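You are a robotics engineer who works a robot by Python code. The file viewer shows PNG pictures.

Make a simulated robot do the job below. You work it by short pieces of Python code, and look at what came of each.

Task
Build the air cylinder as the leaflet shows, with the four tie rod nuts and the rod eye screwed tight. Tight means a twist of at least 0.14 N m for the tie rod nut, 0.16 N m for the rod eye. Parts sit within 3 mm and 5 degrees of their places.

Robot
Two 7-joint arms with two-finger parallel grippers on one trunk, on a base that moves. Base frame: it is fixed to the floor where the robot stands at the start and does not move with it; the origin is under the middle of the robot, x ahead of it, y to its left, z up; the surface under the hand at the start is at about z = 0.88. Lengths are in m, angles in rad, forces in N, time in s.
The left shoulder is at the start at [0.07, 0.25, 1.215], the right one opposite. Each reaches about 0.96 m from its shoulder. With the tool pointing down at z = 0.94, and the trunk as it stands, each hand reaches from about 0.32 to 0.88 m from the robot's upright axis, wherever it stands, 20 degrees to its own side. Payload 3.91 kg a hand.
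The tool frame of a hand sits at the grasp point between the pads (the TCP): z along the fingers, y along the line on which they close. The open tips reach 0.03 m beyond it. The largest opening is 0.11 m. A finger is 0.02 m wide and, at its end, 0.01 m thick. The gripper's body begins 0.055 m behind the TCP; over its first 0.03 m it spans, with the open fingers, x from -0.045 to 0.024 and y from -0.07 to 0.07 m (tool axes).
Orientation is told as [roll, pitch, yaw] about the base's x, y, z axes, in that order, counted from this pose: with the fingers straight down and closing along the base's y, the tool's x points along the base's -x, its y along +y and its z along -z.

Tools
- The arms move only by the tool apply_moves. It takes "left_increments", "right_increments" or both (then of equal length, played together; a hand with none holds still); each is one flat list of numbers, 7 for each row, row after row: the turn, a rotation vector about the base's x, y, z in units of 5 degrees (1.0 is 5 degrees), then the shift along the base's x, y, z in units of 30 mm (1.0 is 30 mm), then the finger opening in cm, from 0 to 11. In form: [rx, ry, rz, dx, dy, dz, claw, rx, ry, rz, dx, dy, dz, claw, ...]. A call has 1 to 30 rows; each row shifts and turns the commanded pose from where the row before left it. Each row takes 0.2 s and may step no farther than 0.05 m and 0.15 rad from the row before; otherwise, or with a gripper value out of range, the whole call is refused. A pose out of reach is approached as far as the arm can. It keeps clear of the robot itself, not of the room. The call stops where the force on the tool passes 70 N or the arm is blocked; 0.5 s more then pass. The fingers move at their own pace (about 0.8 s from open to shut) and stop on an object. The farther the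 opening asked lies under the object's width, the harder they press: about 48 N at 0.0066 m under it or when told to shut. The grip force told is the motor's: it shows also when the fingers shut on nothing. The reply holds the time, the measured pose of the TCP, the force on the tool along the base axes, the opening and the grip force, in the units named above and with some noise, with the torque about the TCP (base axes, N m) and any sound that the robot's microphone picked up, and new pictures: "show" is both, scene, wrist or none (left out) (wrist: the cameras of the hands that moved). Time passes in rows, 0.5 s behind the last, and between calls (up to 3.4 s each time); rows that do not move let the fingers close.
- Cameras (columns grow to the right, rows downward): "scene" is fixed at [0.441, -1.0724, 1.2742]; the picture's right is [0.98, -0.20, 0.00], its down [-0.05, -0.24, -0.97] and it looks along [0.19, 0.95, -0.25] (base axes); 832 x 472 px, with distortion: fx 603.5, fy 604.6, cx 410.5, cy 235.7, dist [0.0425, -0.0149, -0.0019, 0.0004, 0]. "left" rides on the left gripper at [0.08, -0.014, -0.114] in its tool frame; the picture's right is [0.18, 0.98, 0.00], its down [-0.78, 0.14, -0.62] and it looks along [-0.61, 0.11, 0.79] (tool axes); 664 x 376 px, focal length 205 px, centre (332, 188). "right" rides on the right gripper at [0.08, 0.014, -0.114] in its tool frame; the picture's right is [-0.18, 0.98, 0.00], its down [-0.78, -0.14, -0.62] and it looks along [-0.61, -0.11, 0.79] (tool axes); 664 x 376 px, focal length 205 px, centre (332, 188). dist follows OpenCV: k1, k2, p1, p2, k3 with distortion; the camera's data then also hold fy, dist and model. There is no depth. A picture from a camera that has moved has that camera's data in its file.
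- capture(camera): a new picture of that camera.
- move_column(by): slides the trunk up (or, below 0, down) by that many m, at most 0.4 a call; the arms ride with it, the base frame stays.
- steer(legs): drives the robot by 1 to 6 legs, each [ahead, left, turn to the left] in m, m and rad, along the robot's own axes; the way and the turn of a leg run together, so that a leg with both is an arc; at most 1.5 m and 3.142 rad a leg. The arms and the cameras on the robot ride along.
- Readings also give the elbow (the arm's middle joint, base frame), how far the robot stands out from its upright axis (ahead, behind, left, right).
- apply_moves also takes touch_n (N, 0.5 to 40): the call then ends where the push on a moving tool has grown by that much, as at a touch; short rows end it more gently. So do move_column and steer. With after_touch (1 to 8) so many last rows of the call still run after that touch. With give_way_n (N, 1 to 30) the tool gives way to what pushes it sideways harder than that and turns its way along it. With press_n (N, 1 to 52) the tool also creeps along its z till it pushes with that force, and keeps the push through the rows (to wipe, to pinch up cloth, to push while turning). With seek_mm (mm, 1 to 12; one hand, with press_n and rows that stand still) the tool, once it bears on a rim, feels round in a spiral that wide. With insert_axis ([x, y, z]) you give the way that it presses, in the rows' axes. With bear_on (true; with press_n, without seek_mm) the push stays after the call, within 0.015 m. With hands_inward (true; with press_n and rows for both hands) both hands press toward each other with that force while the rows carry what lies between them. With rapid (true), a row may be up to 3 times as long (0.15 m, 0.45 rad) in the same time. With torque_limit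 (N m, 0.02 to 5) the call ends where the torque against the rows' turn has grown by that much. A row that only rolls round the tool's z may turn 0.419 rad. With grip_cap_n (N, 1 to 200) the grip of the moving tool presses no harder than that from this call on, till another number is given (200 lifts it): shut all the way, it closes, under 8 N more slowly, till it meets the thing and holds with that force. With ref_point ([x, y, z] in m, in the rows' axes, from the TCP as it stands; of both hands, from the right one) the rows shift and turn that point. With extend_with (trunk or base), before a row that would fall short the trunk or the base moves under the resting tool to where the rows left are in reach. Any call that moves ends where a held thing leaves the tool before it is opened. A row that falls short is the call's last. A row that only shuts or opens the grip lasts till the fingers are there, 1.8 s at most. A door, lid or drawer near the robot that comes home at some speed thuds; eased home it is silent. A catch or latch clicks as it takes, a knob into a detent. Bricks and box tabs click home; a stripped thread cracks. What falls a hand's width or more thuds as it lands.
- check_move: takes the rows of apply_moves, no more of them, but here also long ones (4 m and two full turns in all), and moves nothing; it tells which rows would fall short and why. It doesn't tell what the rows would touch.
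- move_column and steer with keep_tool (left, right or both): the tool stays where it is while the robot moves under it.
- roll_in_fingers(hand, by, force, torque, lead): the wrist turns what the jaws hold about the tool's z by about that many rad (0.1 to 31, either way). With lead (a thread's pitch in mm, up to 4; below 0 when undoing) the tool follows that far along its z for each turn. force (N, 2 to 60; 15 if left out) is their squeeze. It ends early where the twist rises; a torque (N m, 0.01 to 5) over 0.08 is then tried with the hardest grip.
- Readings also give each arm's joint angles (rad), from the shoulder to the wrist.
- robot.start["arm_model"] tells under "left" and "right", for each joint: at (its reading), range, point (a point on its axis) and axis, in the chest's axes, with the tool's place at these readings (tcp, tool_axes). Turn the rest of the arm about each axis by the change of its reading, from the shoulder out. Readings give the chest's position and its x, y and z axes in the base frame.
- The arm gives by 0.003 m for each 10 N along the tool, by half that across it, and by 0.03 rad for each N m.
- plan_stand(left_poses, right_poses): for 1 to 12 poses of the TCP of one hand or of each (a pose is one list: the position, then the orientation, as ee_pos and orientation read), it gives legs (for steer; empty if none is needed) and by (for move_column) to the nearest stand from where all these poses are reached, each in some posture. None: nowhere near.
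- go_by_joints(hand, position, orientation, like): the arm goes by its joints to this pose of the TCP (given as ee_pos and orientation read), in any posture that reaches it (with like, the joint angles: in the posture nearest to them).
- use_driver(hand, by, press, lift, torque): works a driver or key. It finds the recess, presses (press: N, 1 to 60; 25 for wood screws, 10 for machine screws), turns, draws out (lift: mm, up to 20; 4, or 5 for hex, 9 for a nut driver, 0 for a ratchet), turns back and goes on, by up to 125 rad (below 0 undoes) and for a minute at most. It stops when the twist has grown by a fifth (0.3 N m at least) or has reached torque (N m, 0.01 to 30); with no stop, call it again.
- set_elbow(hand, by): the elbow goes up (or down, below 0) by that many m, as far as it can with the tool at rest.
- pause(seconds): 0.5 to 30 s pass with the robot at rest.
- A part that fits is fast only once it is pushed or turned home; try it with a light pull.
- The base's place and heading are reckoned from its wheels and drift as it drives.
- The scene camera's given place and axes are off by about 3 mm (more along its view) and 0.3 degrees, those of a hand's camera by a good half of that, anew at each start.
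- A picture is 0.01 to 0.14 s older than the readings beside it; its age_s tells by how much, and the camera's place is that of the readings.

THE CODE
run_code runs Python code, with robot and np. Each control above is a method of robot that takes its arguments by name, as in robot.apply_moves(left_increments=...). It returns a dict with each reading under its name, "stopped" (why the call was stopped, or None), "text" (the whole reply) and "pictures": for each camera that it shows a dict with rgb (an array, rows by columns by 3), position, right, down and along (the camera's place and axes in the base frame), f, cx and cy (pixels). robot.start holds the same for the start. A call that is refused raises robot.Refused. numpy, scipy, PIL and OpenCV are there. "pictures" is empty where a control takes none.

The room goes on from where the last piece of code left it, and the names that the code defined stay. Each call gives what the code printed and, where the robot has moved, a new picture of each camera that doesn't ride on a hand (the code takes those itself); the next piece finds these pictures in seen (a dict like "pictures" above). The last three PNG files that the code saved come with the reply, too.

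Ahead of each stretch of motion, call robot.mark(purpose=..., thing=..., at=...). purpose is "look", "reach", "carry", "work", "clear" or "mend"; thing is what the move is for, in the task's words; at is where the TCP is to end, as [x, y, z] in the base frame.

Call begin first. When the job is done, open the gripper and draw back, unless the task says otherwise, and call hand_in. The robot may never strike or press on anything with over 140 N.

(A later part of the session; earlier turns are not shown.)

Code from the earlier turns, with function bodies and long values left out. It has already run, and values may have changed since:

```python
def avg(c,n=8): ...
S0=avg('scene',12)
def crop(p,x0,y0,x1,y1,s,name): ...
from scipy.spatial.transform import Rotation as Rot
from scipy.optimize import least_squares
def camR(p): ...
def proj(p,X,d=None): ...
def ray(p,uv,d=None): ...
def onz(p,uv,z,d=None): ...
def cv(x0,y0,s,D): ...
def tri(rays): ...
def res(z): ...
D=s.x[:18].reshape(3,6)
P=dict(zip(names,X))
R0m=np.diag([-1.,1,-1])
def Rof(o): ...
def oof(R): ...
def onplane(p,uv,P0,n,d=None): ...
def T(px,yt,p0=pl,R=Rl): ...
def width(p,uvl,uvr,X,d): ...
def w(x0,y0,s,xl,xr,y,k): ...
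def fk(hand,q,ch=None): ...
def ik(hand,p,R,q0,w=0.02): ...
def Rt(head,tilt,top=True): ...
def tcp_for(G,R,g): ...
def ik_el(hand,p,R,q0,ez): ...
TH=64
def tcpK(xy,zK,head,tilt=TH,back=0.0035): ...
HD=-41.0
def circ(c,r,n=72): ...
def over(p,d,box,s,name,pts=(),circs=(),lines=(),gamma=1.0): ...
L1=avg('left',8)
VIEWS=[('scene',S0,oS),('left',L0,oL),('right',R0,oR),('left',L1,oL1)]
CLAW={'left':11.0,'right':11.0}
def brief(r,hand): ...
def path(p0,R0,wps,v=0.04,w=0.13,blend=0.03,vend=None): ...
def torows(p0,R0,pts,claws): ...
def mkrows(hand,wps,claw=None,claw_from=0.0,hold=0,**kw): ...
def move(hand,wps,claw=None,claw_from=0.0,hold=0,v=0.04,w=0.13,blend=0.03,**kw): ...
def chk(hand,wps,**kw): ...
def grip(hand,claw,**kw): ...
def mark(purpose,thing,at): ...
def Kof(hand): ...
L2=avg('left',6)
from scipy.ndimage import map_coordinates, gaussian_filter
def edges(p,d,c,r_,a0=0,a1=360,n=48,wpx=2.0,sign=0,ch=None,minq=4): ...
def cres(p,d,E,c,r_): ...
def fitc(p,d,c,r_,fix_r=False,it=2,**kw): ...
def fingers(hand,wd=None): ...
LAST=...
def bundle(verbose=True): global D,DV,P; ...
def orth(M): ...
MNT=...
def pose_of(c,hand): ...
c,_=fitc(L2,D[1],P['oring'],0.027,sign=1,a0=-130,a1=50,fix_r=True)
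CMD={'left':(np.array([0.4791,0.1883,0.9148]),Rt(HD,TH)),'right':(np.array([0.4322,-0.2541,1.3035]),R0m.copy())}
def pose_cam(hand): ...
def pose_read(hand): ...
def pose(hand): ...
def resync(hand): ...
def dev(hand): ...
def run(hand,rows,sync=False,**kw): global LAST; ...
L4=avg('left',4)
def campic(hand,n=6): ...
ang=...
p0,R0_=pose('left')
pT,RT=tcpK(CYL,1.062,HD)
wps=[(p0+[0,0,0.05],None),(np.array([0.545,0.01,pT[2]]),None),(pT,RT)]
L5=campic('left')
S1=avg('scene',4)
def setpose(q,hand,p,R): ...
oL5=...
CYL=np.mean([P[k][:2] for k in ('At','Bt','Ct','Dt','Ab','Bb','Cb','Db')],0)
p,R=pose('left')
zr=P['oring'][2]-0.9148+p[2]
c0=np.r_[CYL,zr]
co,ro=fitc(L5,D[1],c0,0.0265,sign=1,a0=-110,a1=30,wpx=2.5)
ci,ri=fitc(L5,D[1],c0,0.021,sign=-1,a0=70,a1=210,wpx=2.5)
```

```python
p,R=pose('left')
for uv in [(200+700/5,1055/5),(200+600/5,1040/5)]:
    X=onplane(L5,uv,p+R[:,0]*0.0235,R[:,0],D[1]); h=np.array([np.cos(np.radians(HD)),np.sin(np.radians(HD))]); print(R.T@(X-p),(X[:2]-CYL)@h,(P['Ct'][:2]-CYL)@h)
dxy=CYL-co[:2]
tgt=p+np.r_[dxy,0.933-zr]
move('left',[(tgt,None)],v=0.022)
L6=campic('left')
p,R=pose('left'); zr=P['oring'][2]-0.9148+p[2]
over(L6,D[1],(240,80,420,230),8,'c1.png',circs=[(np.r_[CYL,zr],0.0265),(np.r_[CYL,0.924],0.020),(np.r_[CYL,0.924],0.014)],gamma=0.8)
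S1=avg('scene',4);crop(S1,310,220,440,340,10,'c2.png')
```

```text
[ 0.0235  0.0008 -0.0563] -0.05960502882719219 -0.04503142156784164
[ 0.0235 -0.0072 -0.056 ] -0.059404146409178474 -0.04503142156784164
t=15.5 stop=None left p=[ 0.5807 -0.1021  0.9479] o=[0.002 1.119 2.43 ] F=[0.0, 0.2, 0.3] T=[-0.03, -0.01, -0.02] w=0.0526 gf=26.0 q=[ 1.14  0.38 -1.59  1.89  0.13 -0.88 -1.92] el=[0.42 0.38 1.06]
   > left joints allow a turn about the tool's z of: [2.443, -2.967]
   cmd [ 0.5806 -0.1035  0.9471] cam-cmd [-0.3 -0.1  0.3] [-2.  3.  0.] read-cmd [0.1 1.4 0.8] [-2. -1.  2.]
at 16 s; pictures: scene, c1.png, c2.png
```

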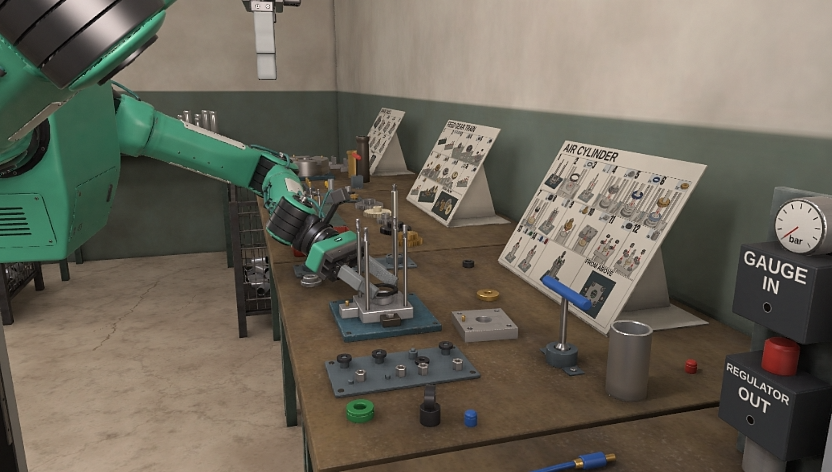

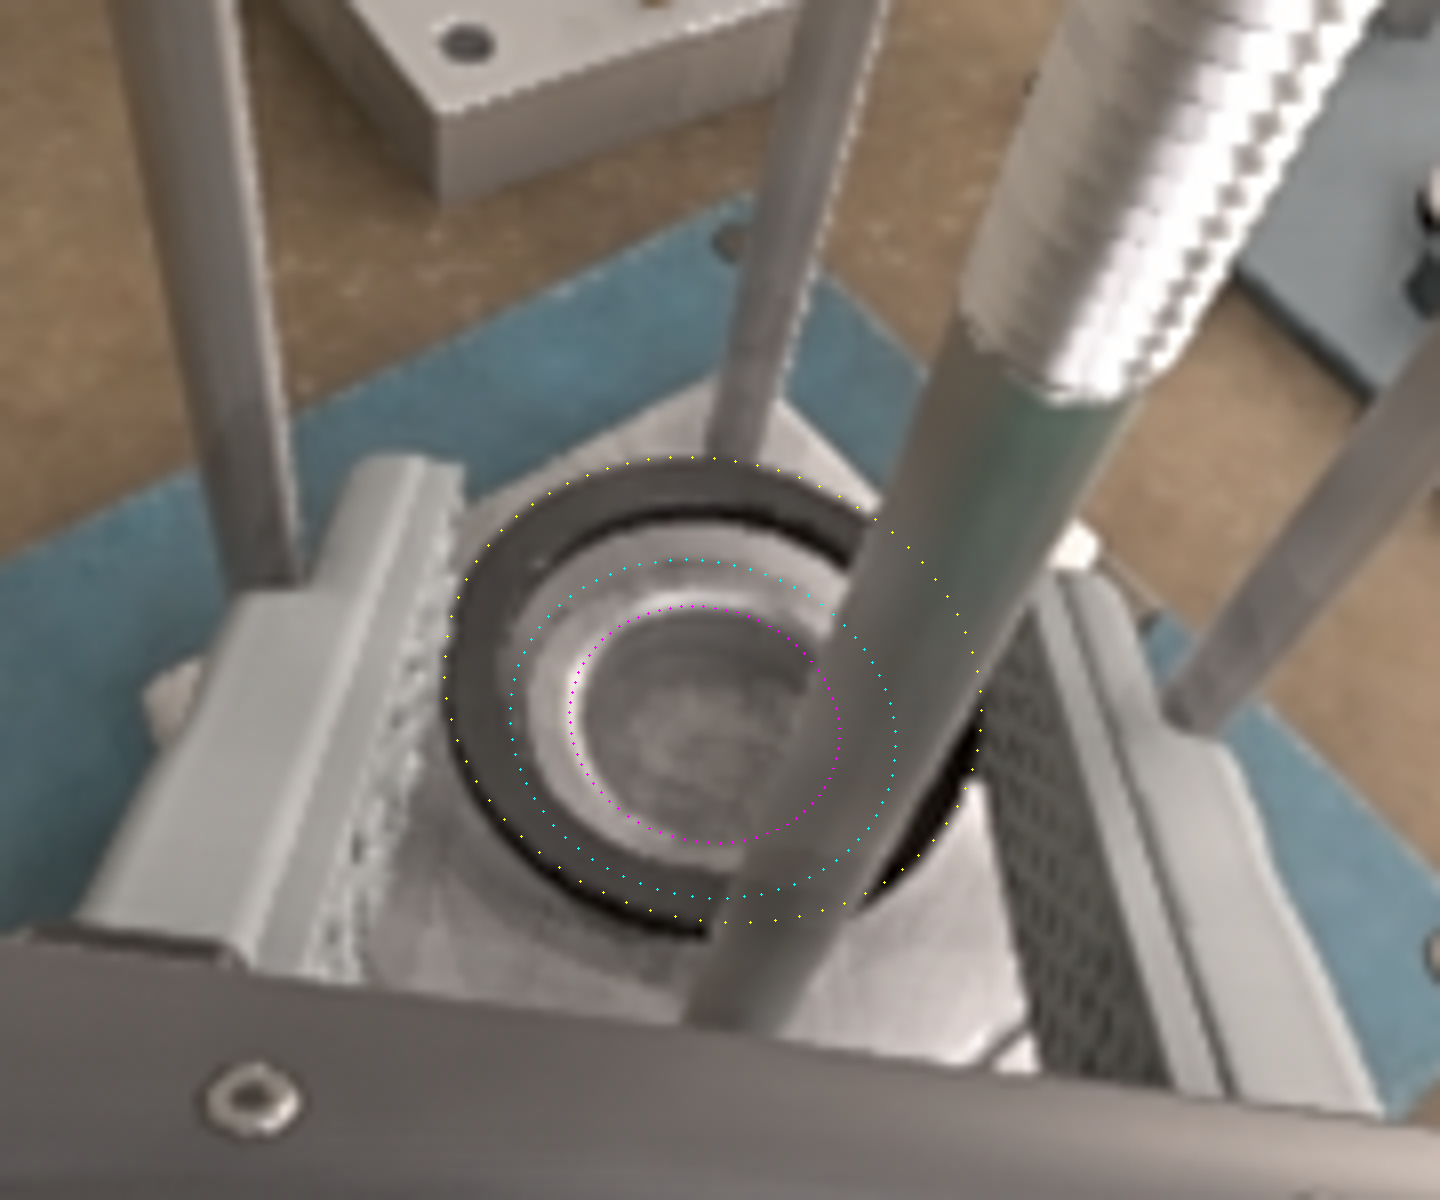

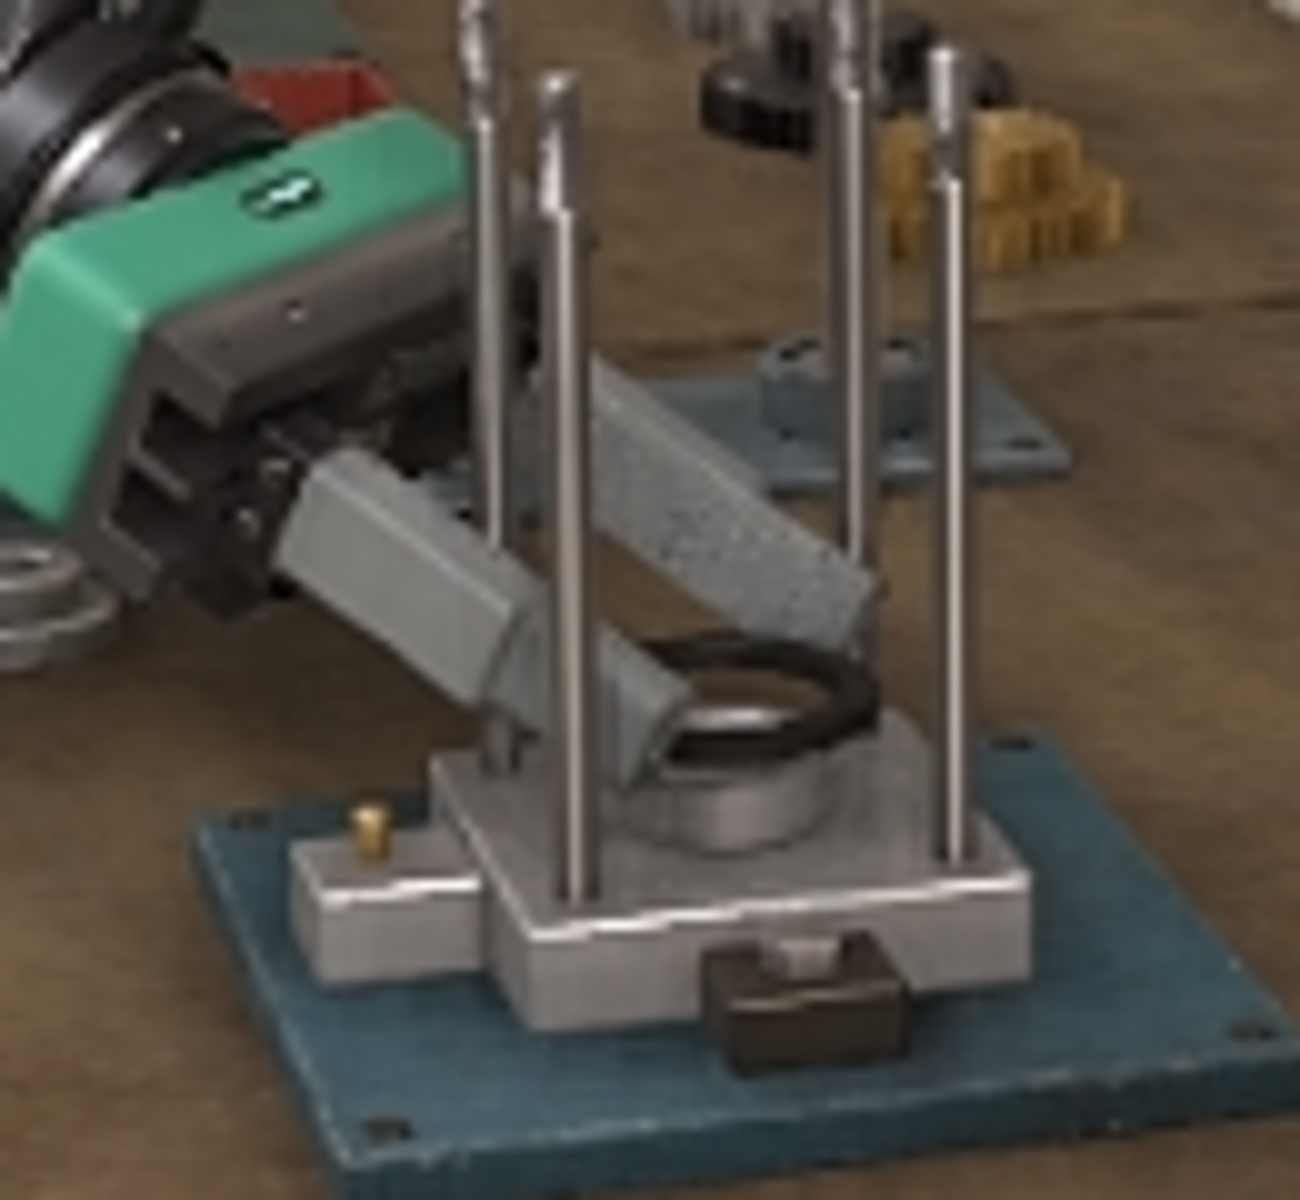

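```python
from scipy.ndimage import gaussian_filter1d
def edge1(img,u,nn,wpx=2.5,minq=3,ch=None):
    t=np.array([-nn[1],nn[0]]); ss=np.arange(-wpx-1,wpx+1.01,0.1); prof=np.zeros((len(ss),3))
    for k in (-1.5,-0.75,0,0.75,1.5):
        q=u+np.outer(ss,nn)+k*t-0.5
        prof+=np.stack([map_coordinates(img[...,j],[q[:,1],q[:,0]],order=1,mode='nearest') for j in range(3)],1)/5
    g=gaussian_filter1d(prof,5,axis=0,order=1)*10
    m=(np.linalg.norm(g,axis=1)/1.73 if ch is None else g@np.array(ch,float))[10:-10]; i=np.argmax(m)
    return u+nn*ss[10+i] if (0<i<len(m)-1 and m[i]>minq) else None
def camC(p,d): return np.array(p['position'])+camR(p).T@d[:3]
def rodedges(p,d,xy,r_,z0,z1,n=14,wpx=2.5):
    C=camC(p,d); v=np.array(xy)-C[:2]; L=np.linalg.norm(v); v/=L; s=np.array([-v[1],v[0]]); out=[]
    for z in np.linspace(z0,z1,n):
        for sg in (-1,1):
            e=xy+r_*(sg*s*np.sqrt(1-(r_/L)**2)-v*r_/L)
            u=proj(p,[*e,z],d)[0]; t=proj(p,[*e,z+.002],d)[0]-u; t/=np.linalg.norm(t)
            if not(3<u[0]<p['rgb'].shape[1]-3 and 3<u[1]<p['rgb'].shape[0]-3): continue
            q=edge1(p['rgbf'],u,np.array([t[1],-t[0]]),wpx)
            if q is not None: out.append((q,sg))
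    return out
def rodres(p,d,E,xy,r_):
    R=Rot.from_rotvec(d[3:]).as_matrix()@camR(p); C=camC(p,d); out=[]
    for q,sg in E:
        _,v=ray(p,q,d); h=v[:2]/np.linalg.norm(v[:2]); w_=np.array(xy)-C[:2]
        lat=h[1]*w_[0]-h[0]*w_[1]; dist=(w_@h)/np.linalg.norm(v[:2])
        out.append((lat-sg*r_)/dist*p['f'])
    return np.array(out)
ANG=np.radians(4.15); SIDE=0.0637
def rods(cyl=None,ang=None,side=None):
    cyl=CYL if cyl is None else cyl; ang=ANG if ang is None else ang; side=SIDE if side is None else side
    e1=np.array([np.cos(ang),np.sin(ang)]);e2=np.array([-e1[1],e1[0]]);h=side/2
    return dict(A=cyl-h*e1-h*e2,B=cyl+h*e1-h*e2,C=cyl-h*e1+h*e2,D=cyl+h*e1+h*e2)
def locate(p,d,zr,pts=None,free_side=False,it=3,show=True,rr=0.0035):
    """camera correction against the tie rods; returns the corrected d"""
    d0=np.array(d);z=np.r_[np.zeros(6),rr,SIDE]
    for _ in range(it):
        Rd=rods(side=z[7]); E={k:rodedges(p,d0+z[:6],Rd[k],z[6],*zr[k],wpx=4 if _==0 else 2) for k in zr}
        def f(z):
            Rd=rods(side=z[7])
            r=[rodres(p,d0+z[:6],E[k],Rd[k],z[6])/0.3 for k in zr]
            if pts: r+=[(proj(p,P[k],d0+z[:6])[0]-v)/0.3 for k,v in pts.items()]
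            return np.concatenate(r+[z[:3]/0.001,z[3:6]/0.003,[(z[6]-rr)/0.0005,(z[7]-SIDE)/(0.001 if free_side else 1e-5)]])
        s=least_squares(f,z,loss='soft_l1',x_scale=1e-3);z=s.x
    if show: print('locate',(z*1000).round(2),{k:(len(E[k]),round(float(np.median(abs(rodres(p,d0+z[:6],E[k],rods(side=z[7])[k],z[6])))),2)) for k in zr})
    return d0+z[:6]
d6=locate(L6,D[1],dict(A=(0.925,1.02),B=(0.925,1.0),C=(0.95,1.02),D=(0.93,1.0)),free_side=True)
co,ro=fitc(L6,d6,np.r_[CYL,zr],0.0265,sign=1,a0=-60,a1=30,wpx=2.5,fix_r=True)
ci,ri=fitc(L6,d6,np.r_[CYL,zr],0.0212,sign=-1,a0=60,a1=135,wpx=2.5,fix_r=True)
print('ring-in-hand via L5',(np.array([0.5937,-0.1178,1.0701])+tgt-np.array([0.5798,-0.1044,1.0841])))
def xfer(p,d_from,d_to,X):
    Rf=Rot.from_rotvec(d_from[3:]).as_matrix()@camR(p);Rt_=Rot.from_rotvec(d_to[3:]).as_matrix()@camR(p)
    return camC(p,d_to)+Rt_.T@(Rf@(np.array(X)-camC(p,d_from)))
print('ring',xfer(L6,D[1],d6,np.r_[CYL,zr]),'cyl',CYL)
Rd=rods()
over(L6,d6,(200,0,560,230),4.5,'c1.png',circs=[(np.r_[CYL,0.924],0.020),(np.r_[CYL,0.924],0.014),(np.r_[CYL,0.912],0.014)]+[(np.r_[Rd[k],z],0.0035) for k in Rd for z in (0.912,0.96,1.0,1.025)],gamma=0.8)
```

```text
locate [-1.4  -0.03 -0.13  2.34 -2.72  1.52  3.59 63.34] {'A': (28, 0.25), 'B': (28, 0.54), 'C': (26, 0.61), 'D': (27, 0.5)}
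fit [ 0.5947 -0.1158  0.933 ] dia 53.0 n 48 med res mm 0.082
fit [ 0.593  -0.1166  0.933 ] dia 42.4 n 48 med res mm 0.399
ring-in-hand via L5 [ 0.5945 -0.1169  0.9331]
ring [ 0.5948 -0.116   0.9328] cyl [ 0.5945 -0.117 ]
at 16 s; pictures: c1.png
```

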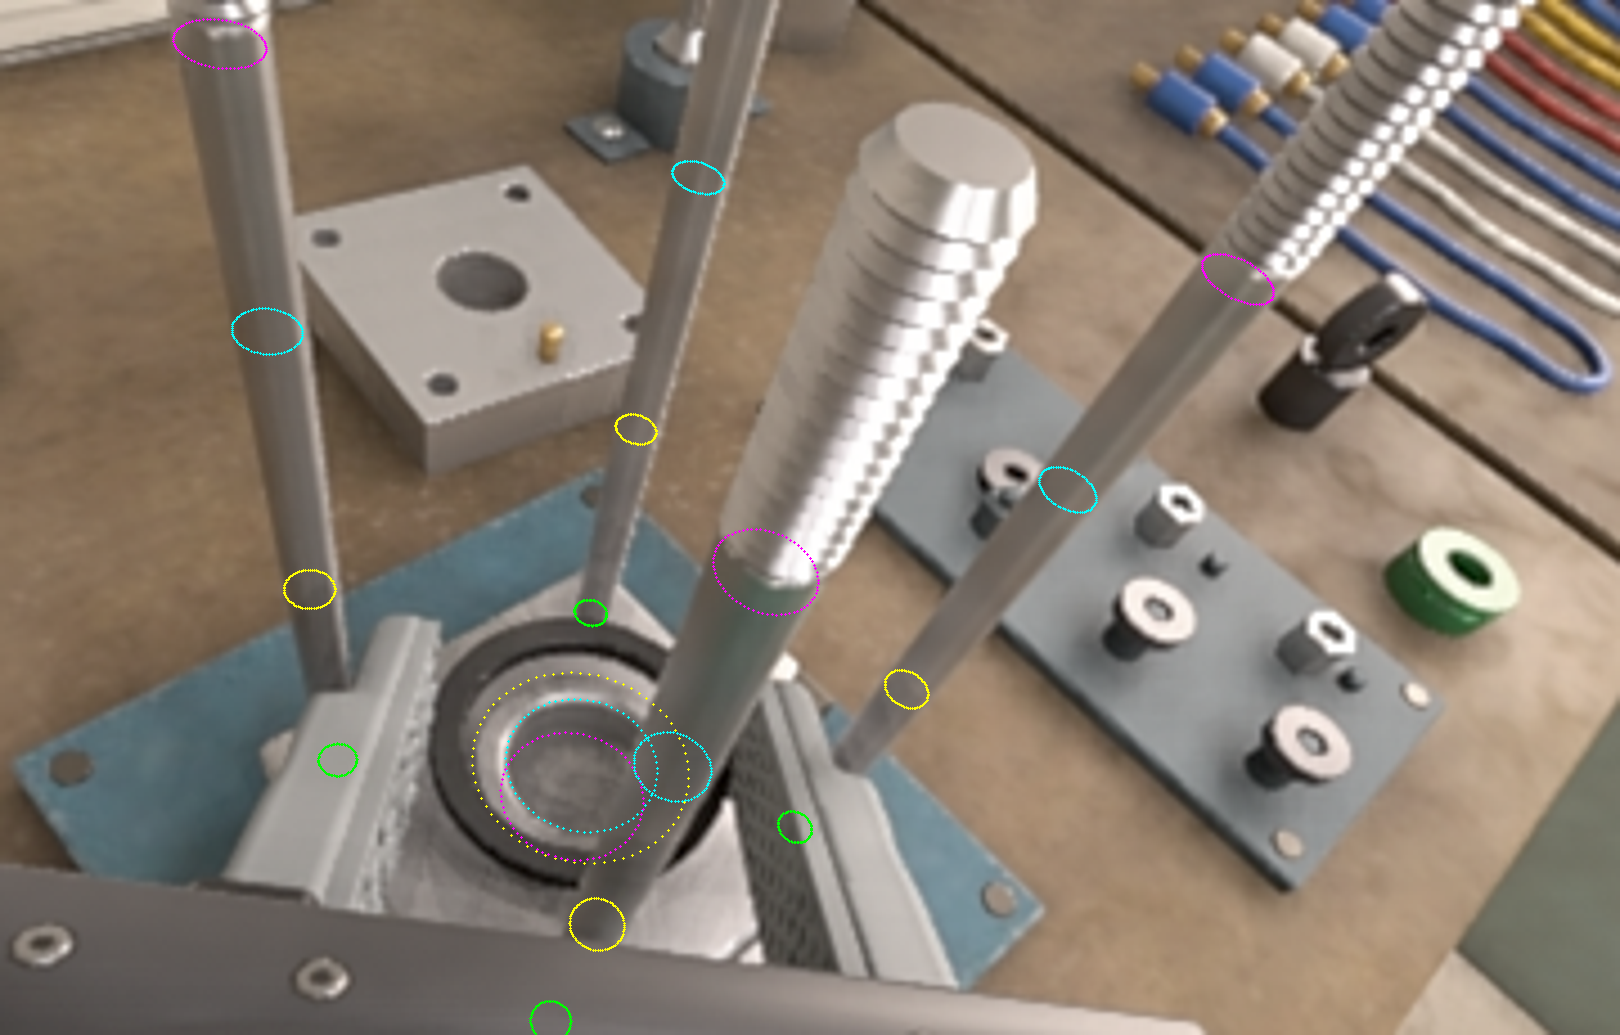

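```python
def line(hand,dp,n,claw=None,first=None):
    rows=[]; c=CLAW[hand] if claw is None else claw
    if first is not None: rows.append([0,0,0,*(np.array(first)/0.03),c])
    rows+=[[0,0,0,*(np.array(dp)/0.03/n),c]]*n
    return np.array(rows,float)
run('left',line('left',[0,0,-0.0105],5,first=[-0.0003,-0.0008,-0.002]),touch_n=3)
print('K',Kof('left'))
L7=campic('left')
p,R=pose('left'); zr=P['oring'][2]-0.9148+p[2]
over(L7,D[1],(240,80,420,230),8,'c1.png',gamma=0.8)
S1=avg('scene',4);crop(S1,330,260,430,340,13,'c2.png')
```

```text
t=17.1 stop=stopped in row 6 (left hand): the force on the tool changed by as much as was asked; the commanded pose now lies on the row's line, as far along as the tool got left p=[ 0.5793 -0.1034  0.9414] o=[0.004 1.119 2.43 ] F=[-0.2, -0.2, 0.0] T=[-0.01, -0.03, 0.02] w=0.0526 gf=26.3 q=[ 1.13  0.38 -1.6   1.88  0.11 -0.88 -1.91] el=[0.41 0.38 1.05]
   > left joints allow a turn about the tool's z of: [2.443, -2.967]
   > stopped in row 6 (left hand): the force on the tool changed by as much as was asked; the commanded pose now lies on the row's line, as far along as the tool got
   cmd [ 0.5803 -0.1043  0.9346] cam-cmd [0.3 0.  5.5] [-0.  4.  1.] read-cmd [-1.   0.9  6.8] [-3. -0.  0.]
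   resynced [ 0.58   -0.1038  0.9407]
K [ 0.597  -0.1187  0.9186]
at 17 s; pictures: scene, c1.png, c2.png
```

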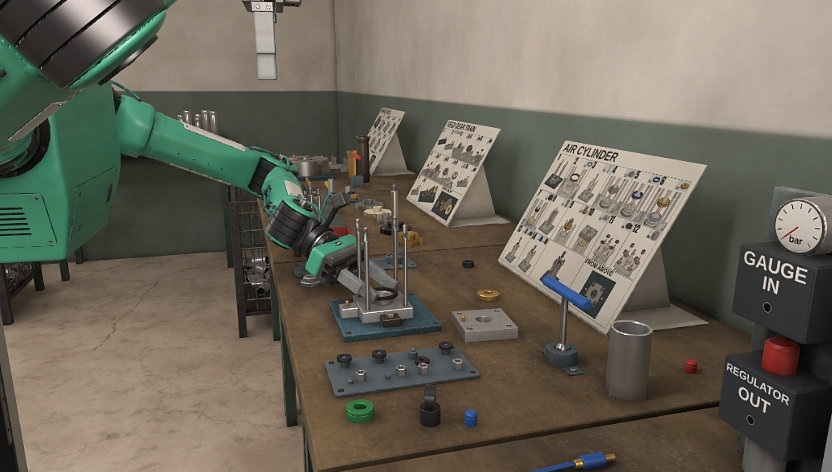

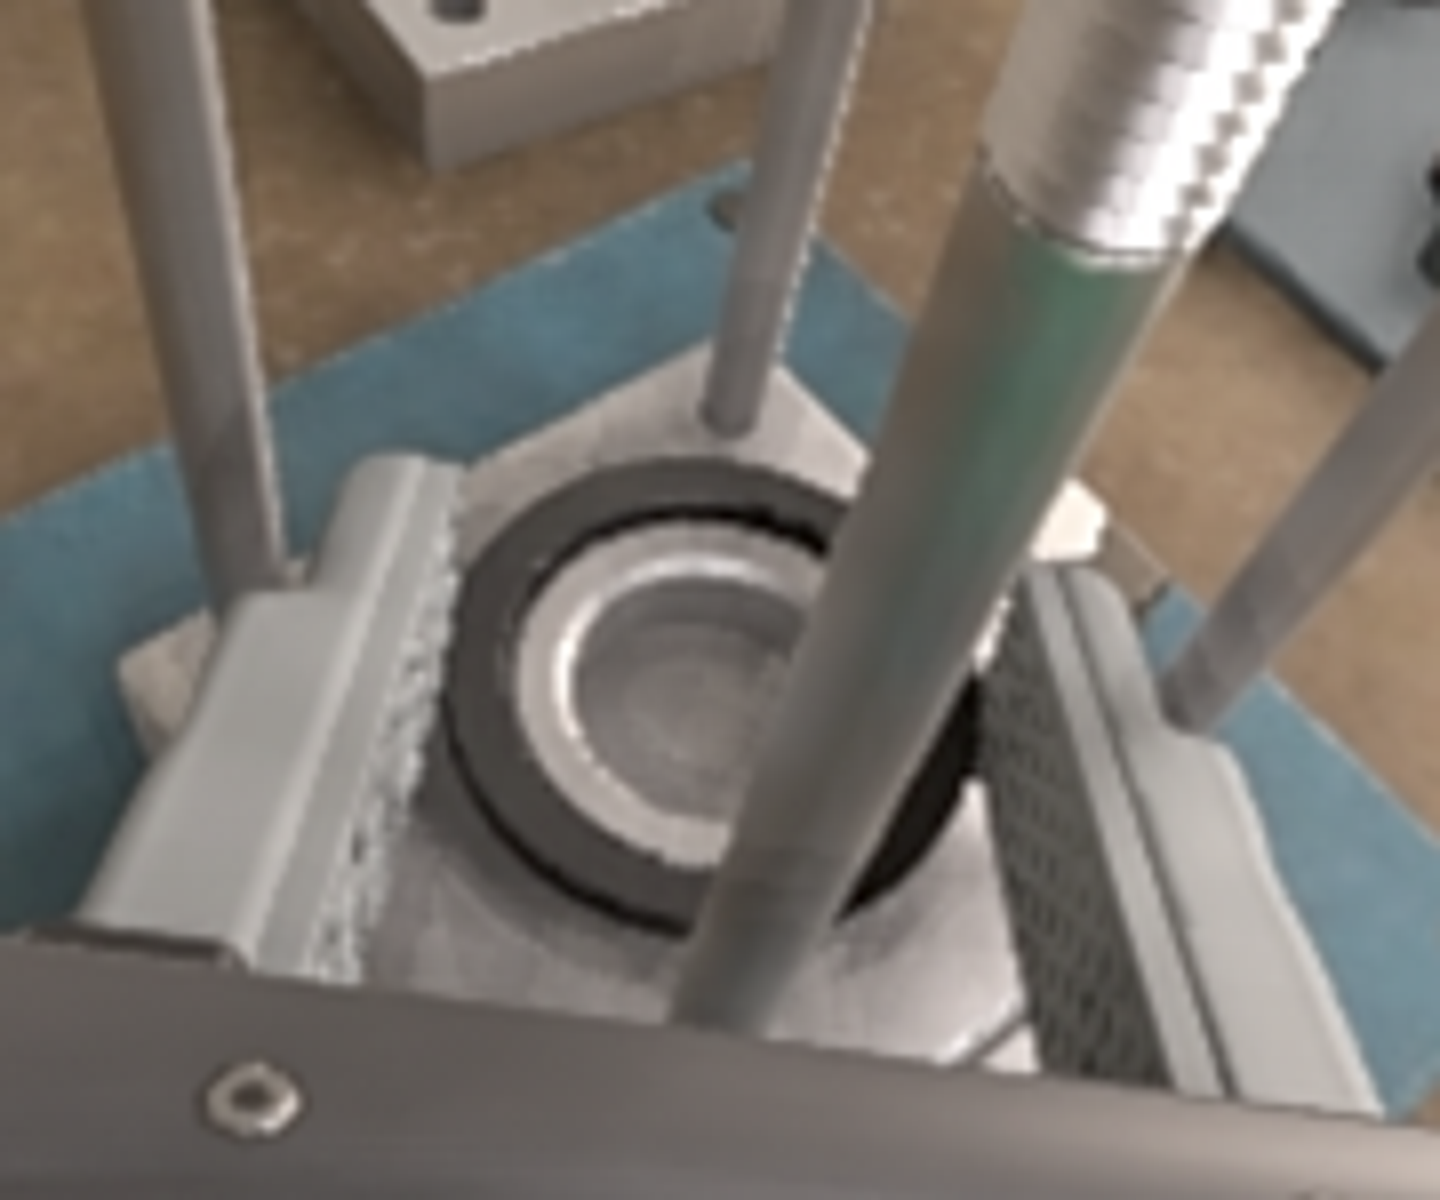

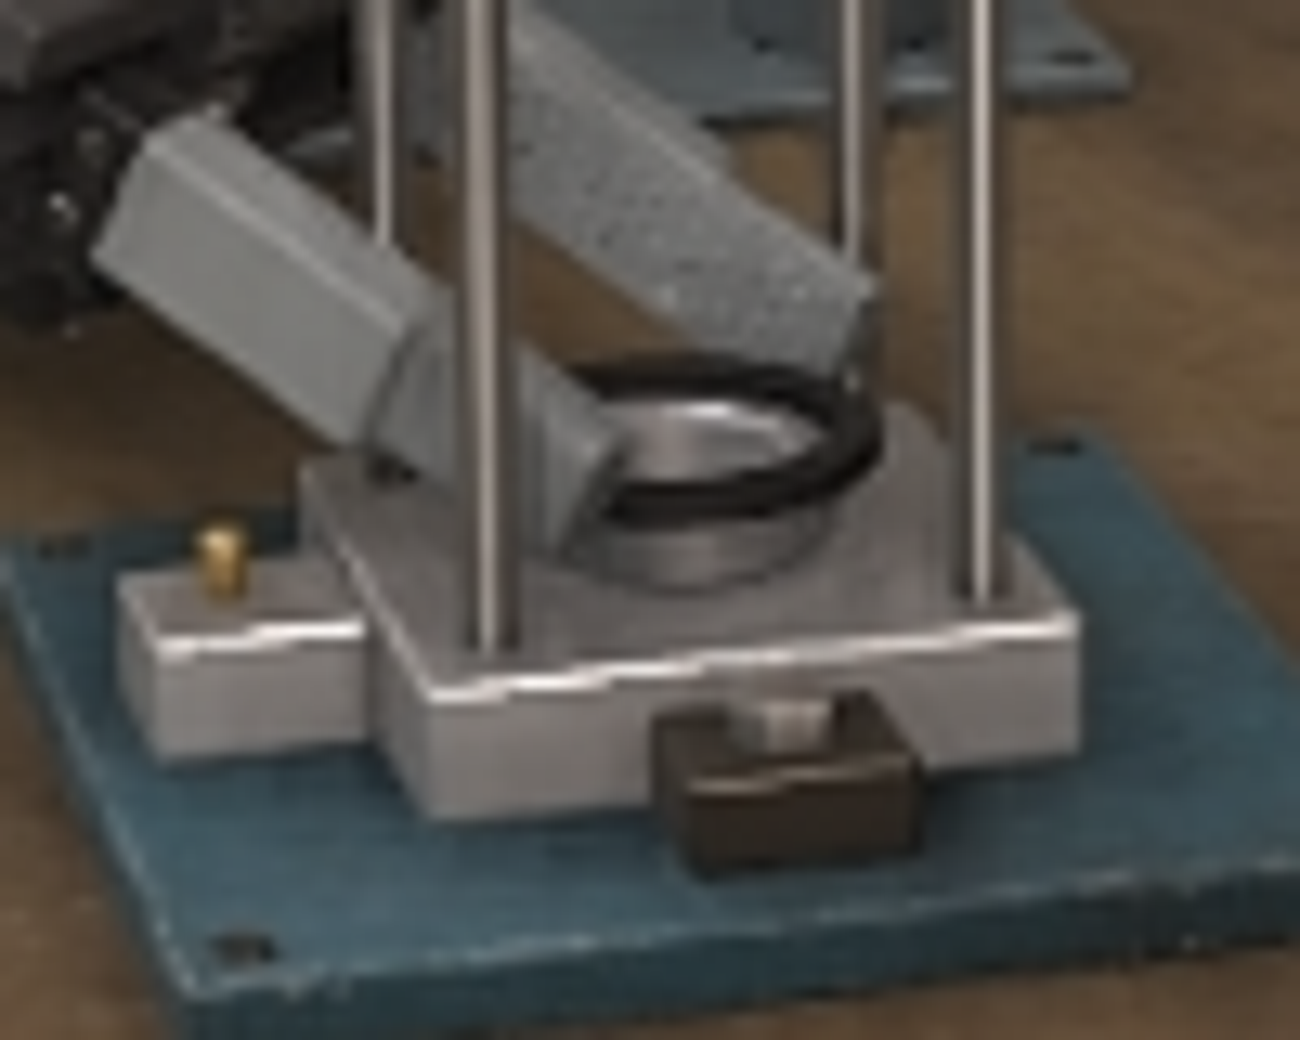

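```python
def locate(p,d,zr,pts=None,free_side=False,it=3,show=True,rr=0.0035):
    d0=np.array(d);z=np.r_[np.zeros(6),rr,SIDE,ANG]
    for _ in range(it):
        Rd=rods(side=z[7],ang=z[8]); E={k:rodedges(p,d0+z[:6],Rd[k],z[6],*zr[k],wpx=4 if _==0 else 2) for k in zr}
        def f(z):
            Rd=rods(side=z[7],ang=z[8])
            r=[rodres(p,d0+z[:6],E[k],Rd[k],z[6])/0.5 for k in zr]
            if pts: r+=[(proj(p,P[k],d0+z[:6])[0]-v)/0.3 for k,v in pts.items()]
            return np.concatenate(r+[z[:3]/0.001,z[3:6]/0.003,[(z[6]-rr)/0.0005,(z[7]-SIDE)/(0.001 if free_side else 1e-5),(z[8]-ANG)/(0.02 if free_side else 1e-5)]])
        s=least_squares(f,z,loss='soft_l1',x_scale=1e-3);z=s.x
    if show: print('locate',(z*1000).round(2),{k:(len(E[k]),round(float(np.median(abs(rodres(p,d0+z[:6],E[k],rods(side=z[7],ang=z[8])[k],z[6])))),2)) for k in zr})
    return d0+z[:6]
d7=locate(L7,D[1],dict(A=(0.925,1.02),B=(0.925,1.0),C=(0.95,1.02),D=(0.93,1.0)),free_side=True)
d6=locate(L6,D[1],dict(A=(0.925,1.02),B=(0.925,1.0),C=(0.95,1.02),D=(0.93,1.0)),free_side=True)
ringc=lambda pic,d: xfer(pic,D[1],d,pic['tcp'][0]+pic['tcp'][1]@Rt(HD,TH).T@(np.array([0.5937,-0.1178,1.0701])-np.array([0.5798,-0.1044,1.0841])))
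rc=ringc(L7,d7);print(rc,ringc(L6,d6))
over(L7,d7,(285,125,375,205),16,'c1.png',circs=[(rc,0.0265),(rc,0.02125),(np.r_[CYL,0.924],0.020),(np.r_[CYL,0.924],0.014)],gamma=0.7)
over(S1,D[0],(355,280,410,312),26,'c2.png',circs=[(rc,0.0265),(rc-[0,0,.004],0.0265),(np.r_[CYL,0.912],0.020),(np.r_[CYL,0.924],0.014)],gamma=0.7)
over(S0,D[0],(355,280,410,312),26,'c3.png',circs=[(np.r_[CYL,0.912],0.020),(np.r_[CYL,0.924],0.020),(np.r_[CYL,0.924],0.014)],gamma=0.7)
```

```text
locate [-0.5  -0.15 -0.01  0.19 -0.24  0.59  3.66 63.7  72.28] {'A': (28, 0.29), 'B': (27, 0.61), 'C': (25, 0.48), 'D': (27, 0.25)}
locate [-1.29  0.   -0.15  1.62 -2.01  2.1   3.61 63.27 73.38] {'A': (28, 0.29), 'B': (28, 0.61), 'C': (26, 0.55), 'D': (27, 0.41)}
[ 0.5942 -0.1169  0.9267] [ 0.5949 -0.116   0.9329]
at 17 s; pictures: c1.png, c2.png, c3.png
```

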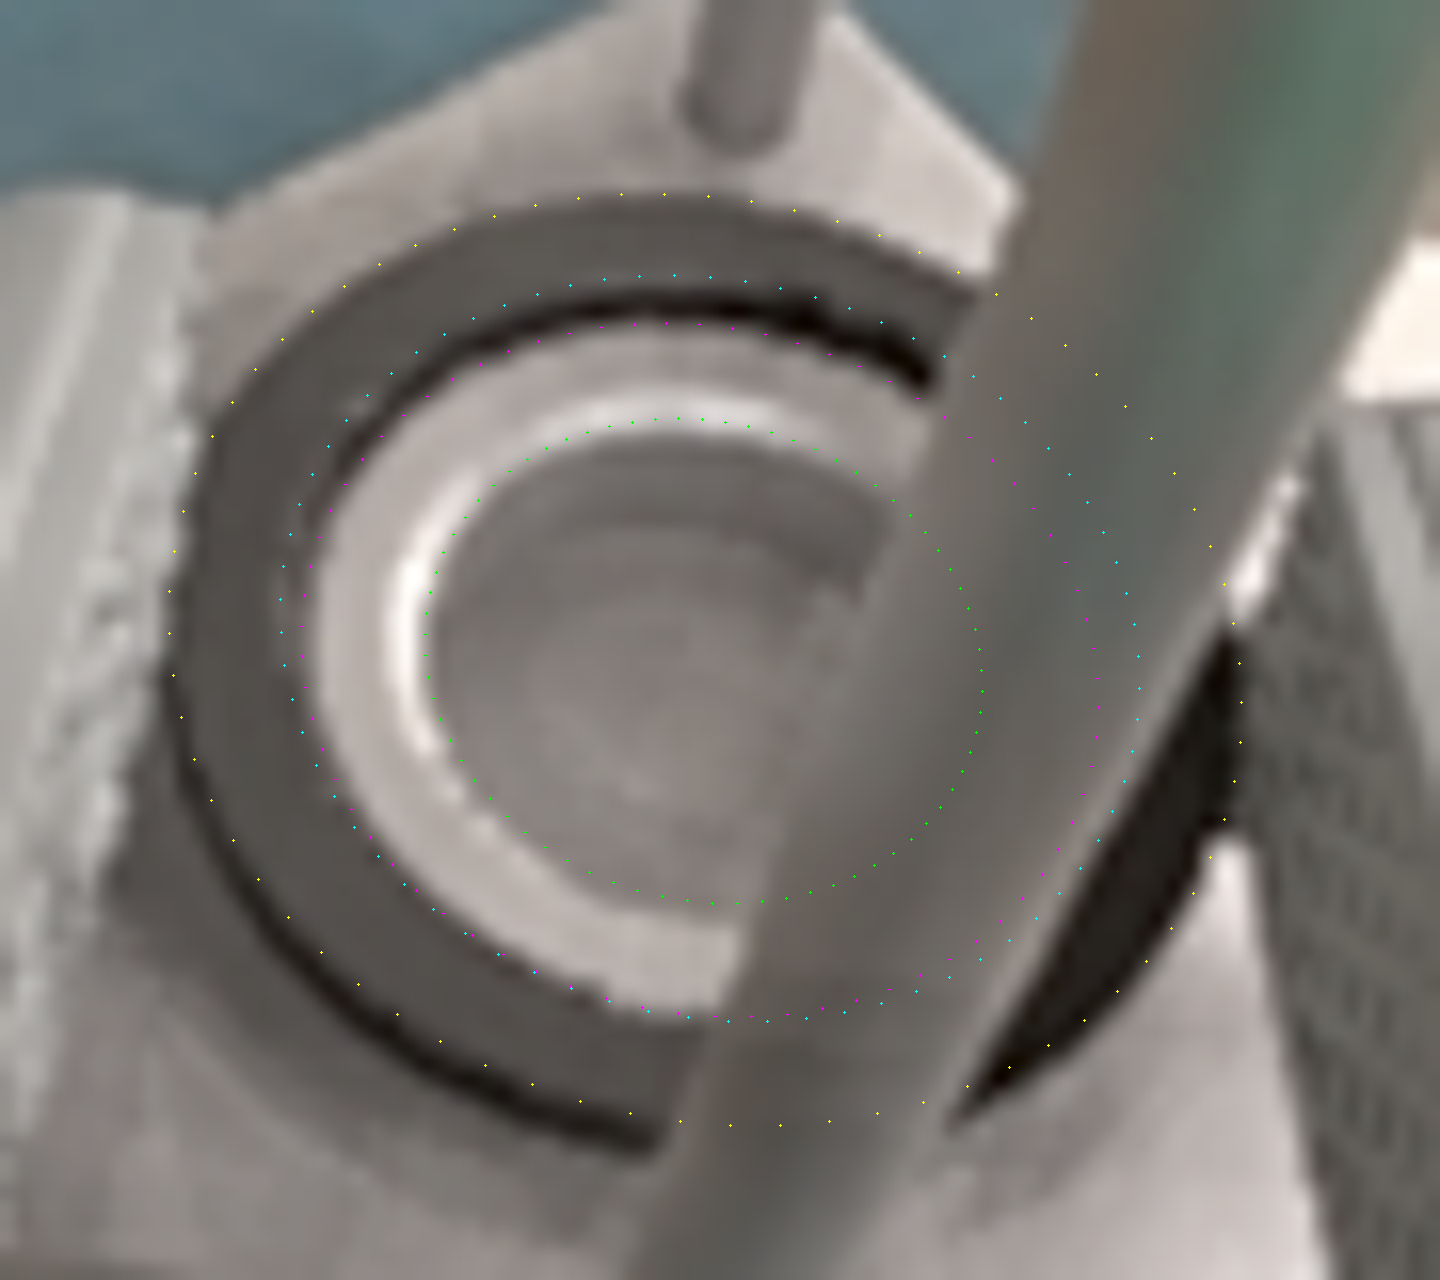

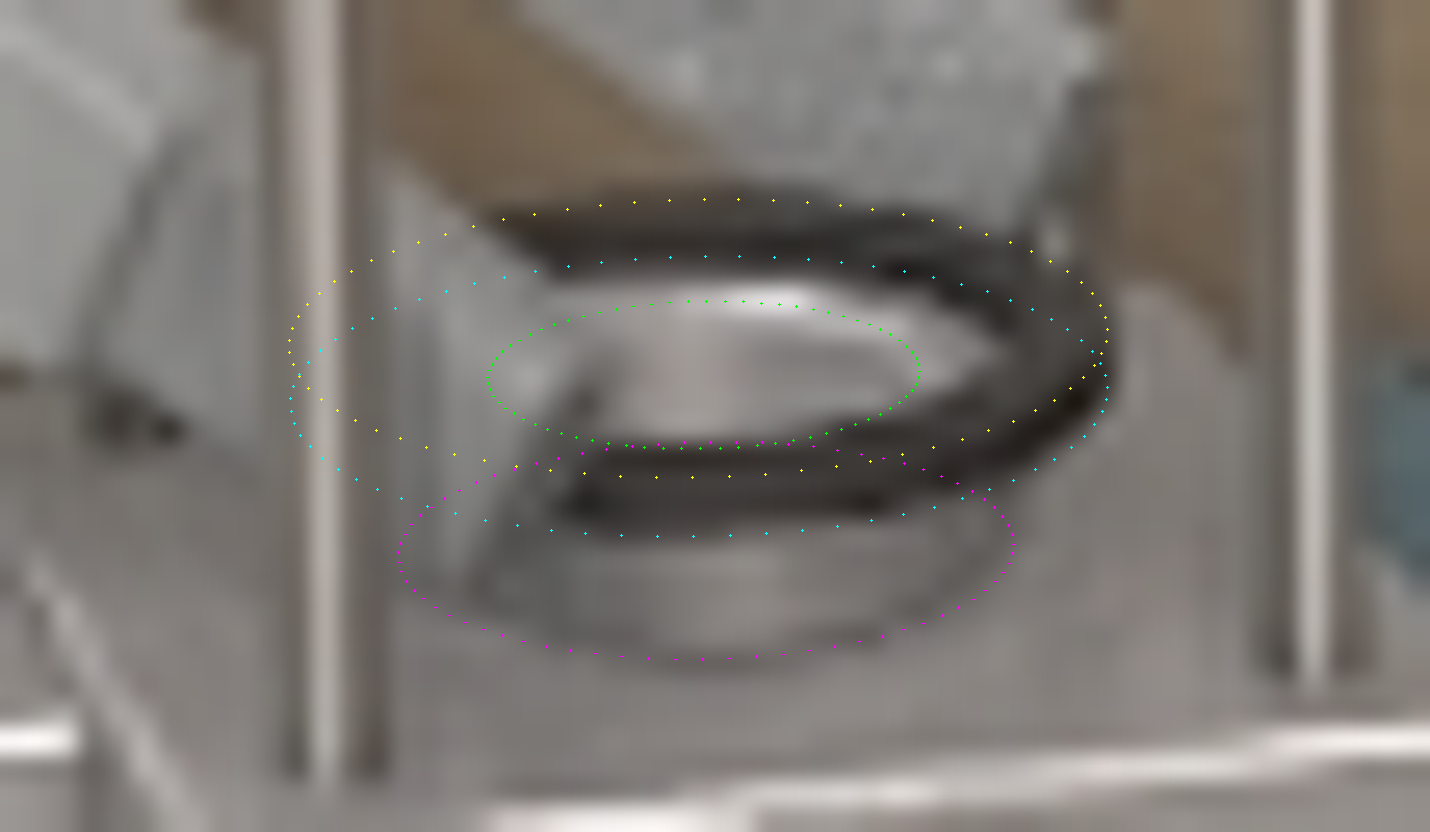

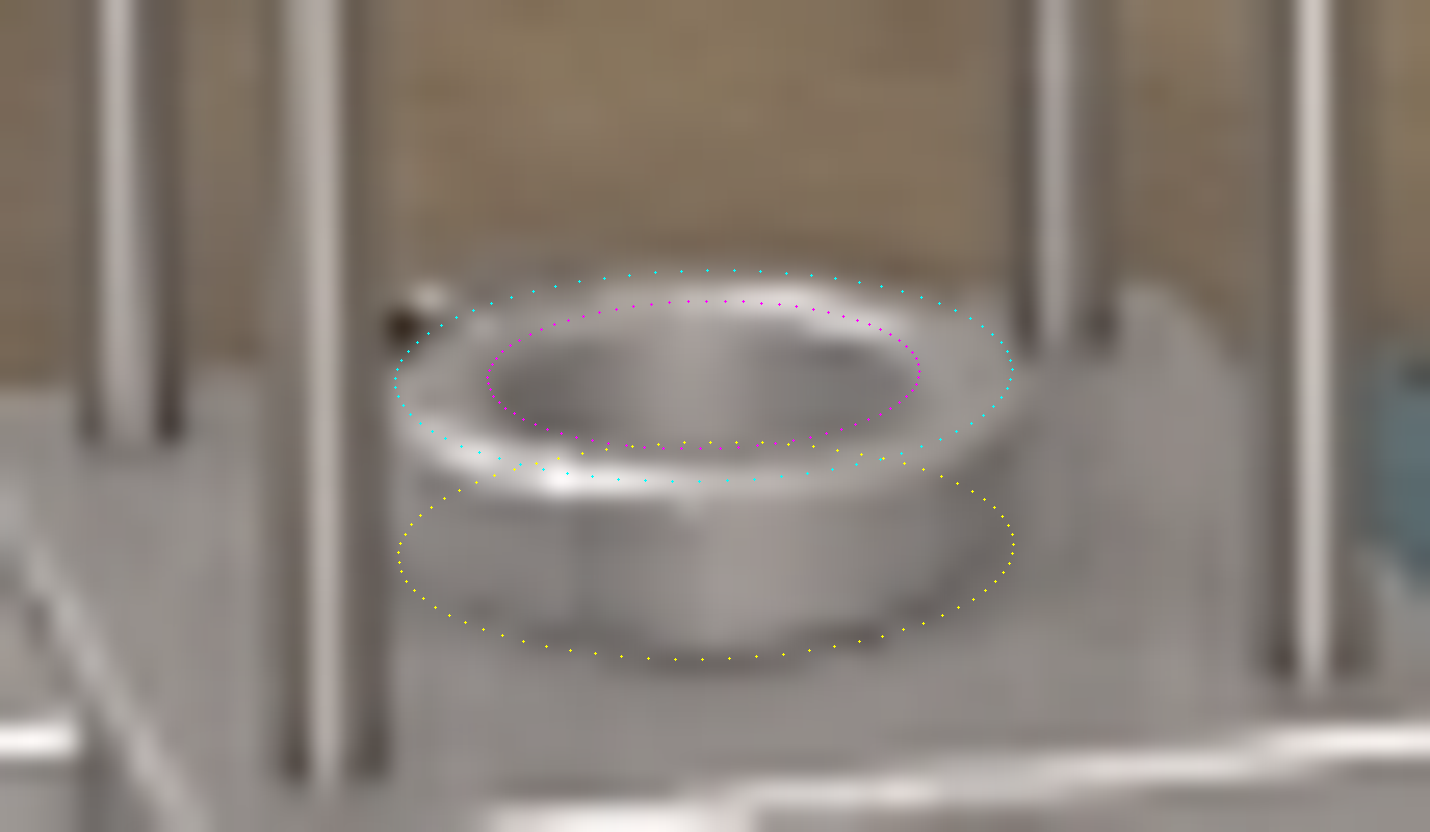

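```python
CMD['left']=(np.array([0.5803,-0.1043,0.9408]),Rt(HD,TH))
def hold(hand,n): return np.array([[0,0,0,0,0,0,CLAW[hand]]]*n,float)
run('left',np.r_[line('left',[0,0,-0.0015],2),hold('left',3)])
print(LAST['text'])
```

```text
t=18.2 stop=None left p=[ 0.5791 -0.1034  0.9412] o=[-0.002  1.121  2.427] F=[2.0, 0.5, 2.5] T=[0.0, -0.16, 0.03] w=0.0526 gf=26.8 q=[ 1.13  0.37 -1.6   1.88  0.1  -0.88 -1.91] el=[0.41 0.37 1.05]
   > left joints allow a turn about the tool's z of: [2.443, -2.967]
   cmd [ 0.5803 -0.1043  0.9393] cam-cmd [-0.3 -0.3  0.6] [-3. -2.  2.] read-cmd [-1.2  0.9  1.9] [-2. -4.  3.]
time_s: 18.2
left_ee_pos: [0.5791, -0.1034, 0.9412]
left_orientation: [-0.002, 1.121, 2.427]
left_ft_force: [2.0, 0.5, 2.5]
left_mean force: [2.23, 0.21, 2.44]
left_torque: [0.0, -0.16, 0.03]
left_grip_width: 0.0526
left_finger_force: 26.8
left_joint angles: [1.129, 0.374, -1.595, 1.885, 0.101, -0.88, -1.909]
left_elbow: [0.4148, 0.3746, 1.0526]
right_ee_pos: [0.4315, -0.2571, 1.3036]
right_orientation: [0.002, 0.002, 0.0]
right_ft_force: [0.4, 0.2, -0.3]
right_mean force: [-0.04, 0.01, 0.19]
right_torque: [-0.03, 0.02, 0.01]
right_grip_width: 0.11
right_finger_force: 0.0
right_joint angles: [2.014, 0.929, -1.29, 1.986, -1.026, 2.011, -1.92]
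right_elbow: [0.3005, -0.558, 1.3301]
left joints allow a turn about the tool's z of: [2.443, -2.967]
trunk travel left (down, up): [-0.649, 0.291]
robot x, y, heading: [0.0002, -0.0015, 0.004]
stands out: [0.628, 0.29, 0.438, 0.638]
chest position: [0.0042, -0.0016, 1.2137]
chest axes: [[1.0, 0.0001, -0.0037], [0.0, 1.0, 0.0008], [0.0037, -0.0008, 1.0]]
at 18 s; pictures: scene
```

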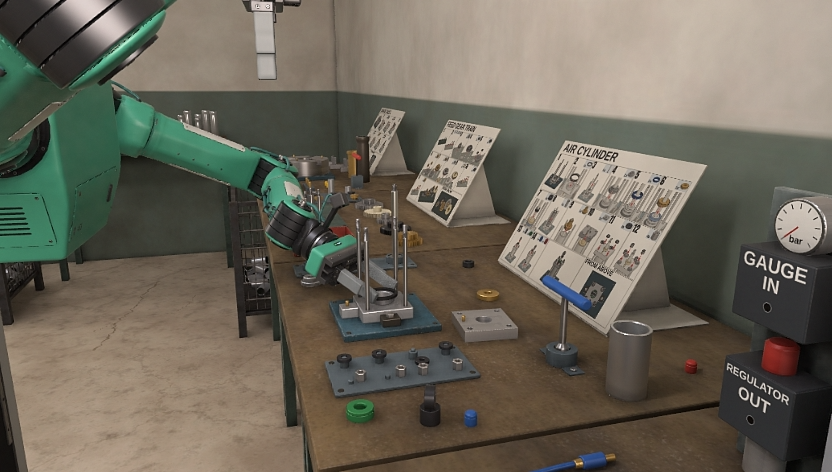

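```python
run('left',line('left',[0,0,-0.006],6,first=[0.0008,0.0002,0]),touch_n=4)
print('K',Kof('left'))
L7=campic('left')
over(L7,D[1],(240,80,420,230),8,'c1.png',gamma=0.8)
S1=avg('scene',4);crop(S1,330,260,430,340,13,'c2.png')
```

```text
t=19.9 stop=None left p=[ 0.5807 -0.1025  0.9339] o=[0.002 1.118 2.428] F=[-0.1, -0.6, 1.7] T=[-0.01, -0.04, 0.02] w=0.0526 gf=26.6 q=[ 1.12  0.37 -1.6   1.87  0.09 -0.87 -1.91] el=[0.41 0.38 1.05]
   > left joints allow a turn about the tool's z of: [2.443, -2.967]
   cmd [ 0.5811 -0.1041  0.9333] cam-cmd [-0.4 -0.9  0.8] [-1.  2.  0.] read-cmd [-0.4  1.6  0.6] [-1. -0.  0.]
K [ 0.5981 -0.1189  0.9112]
at 20 s; pictures: scene, c1.png, c2.png
```

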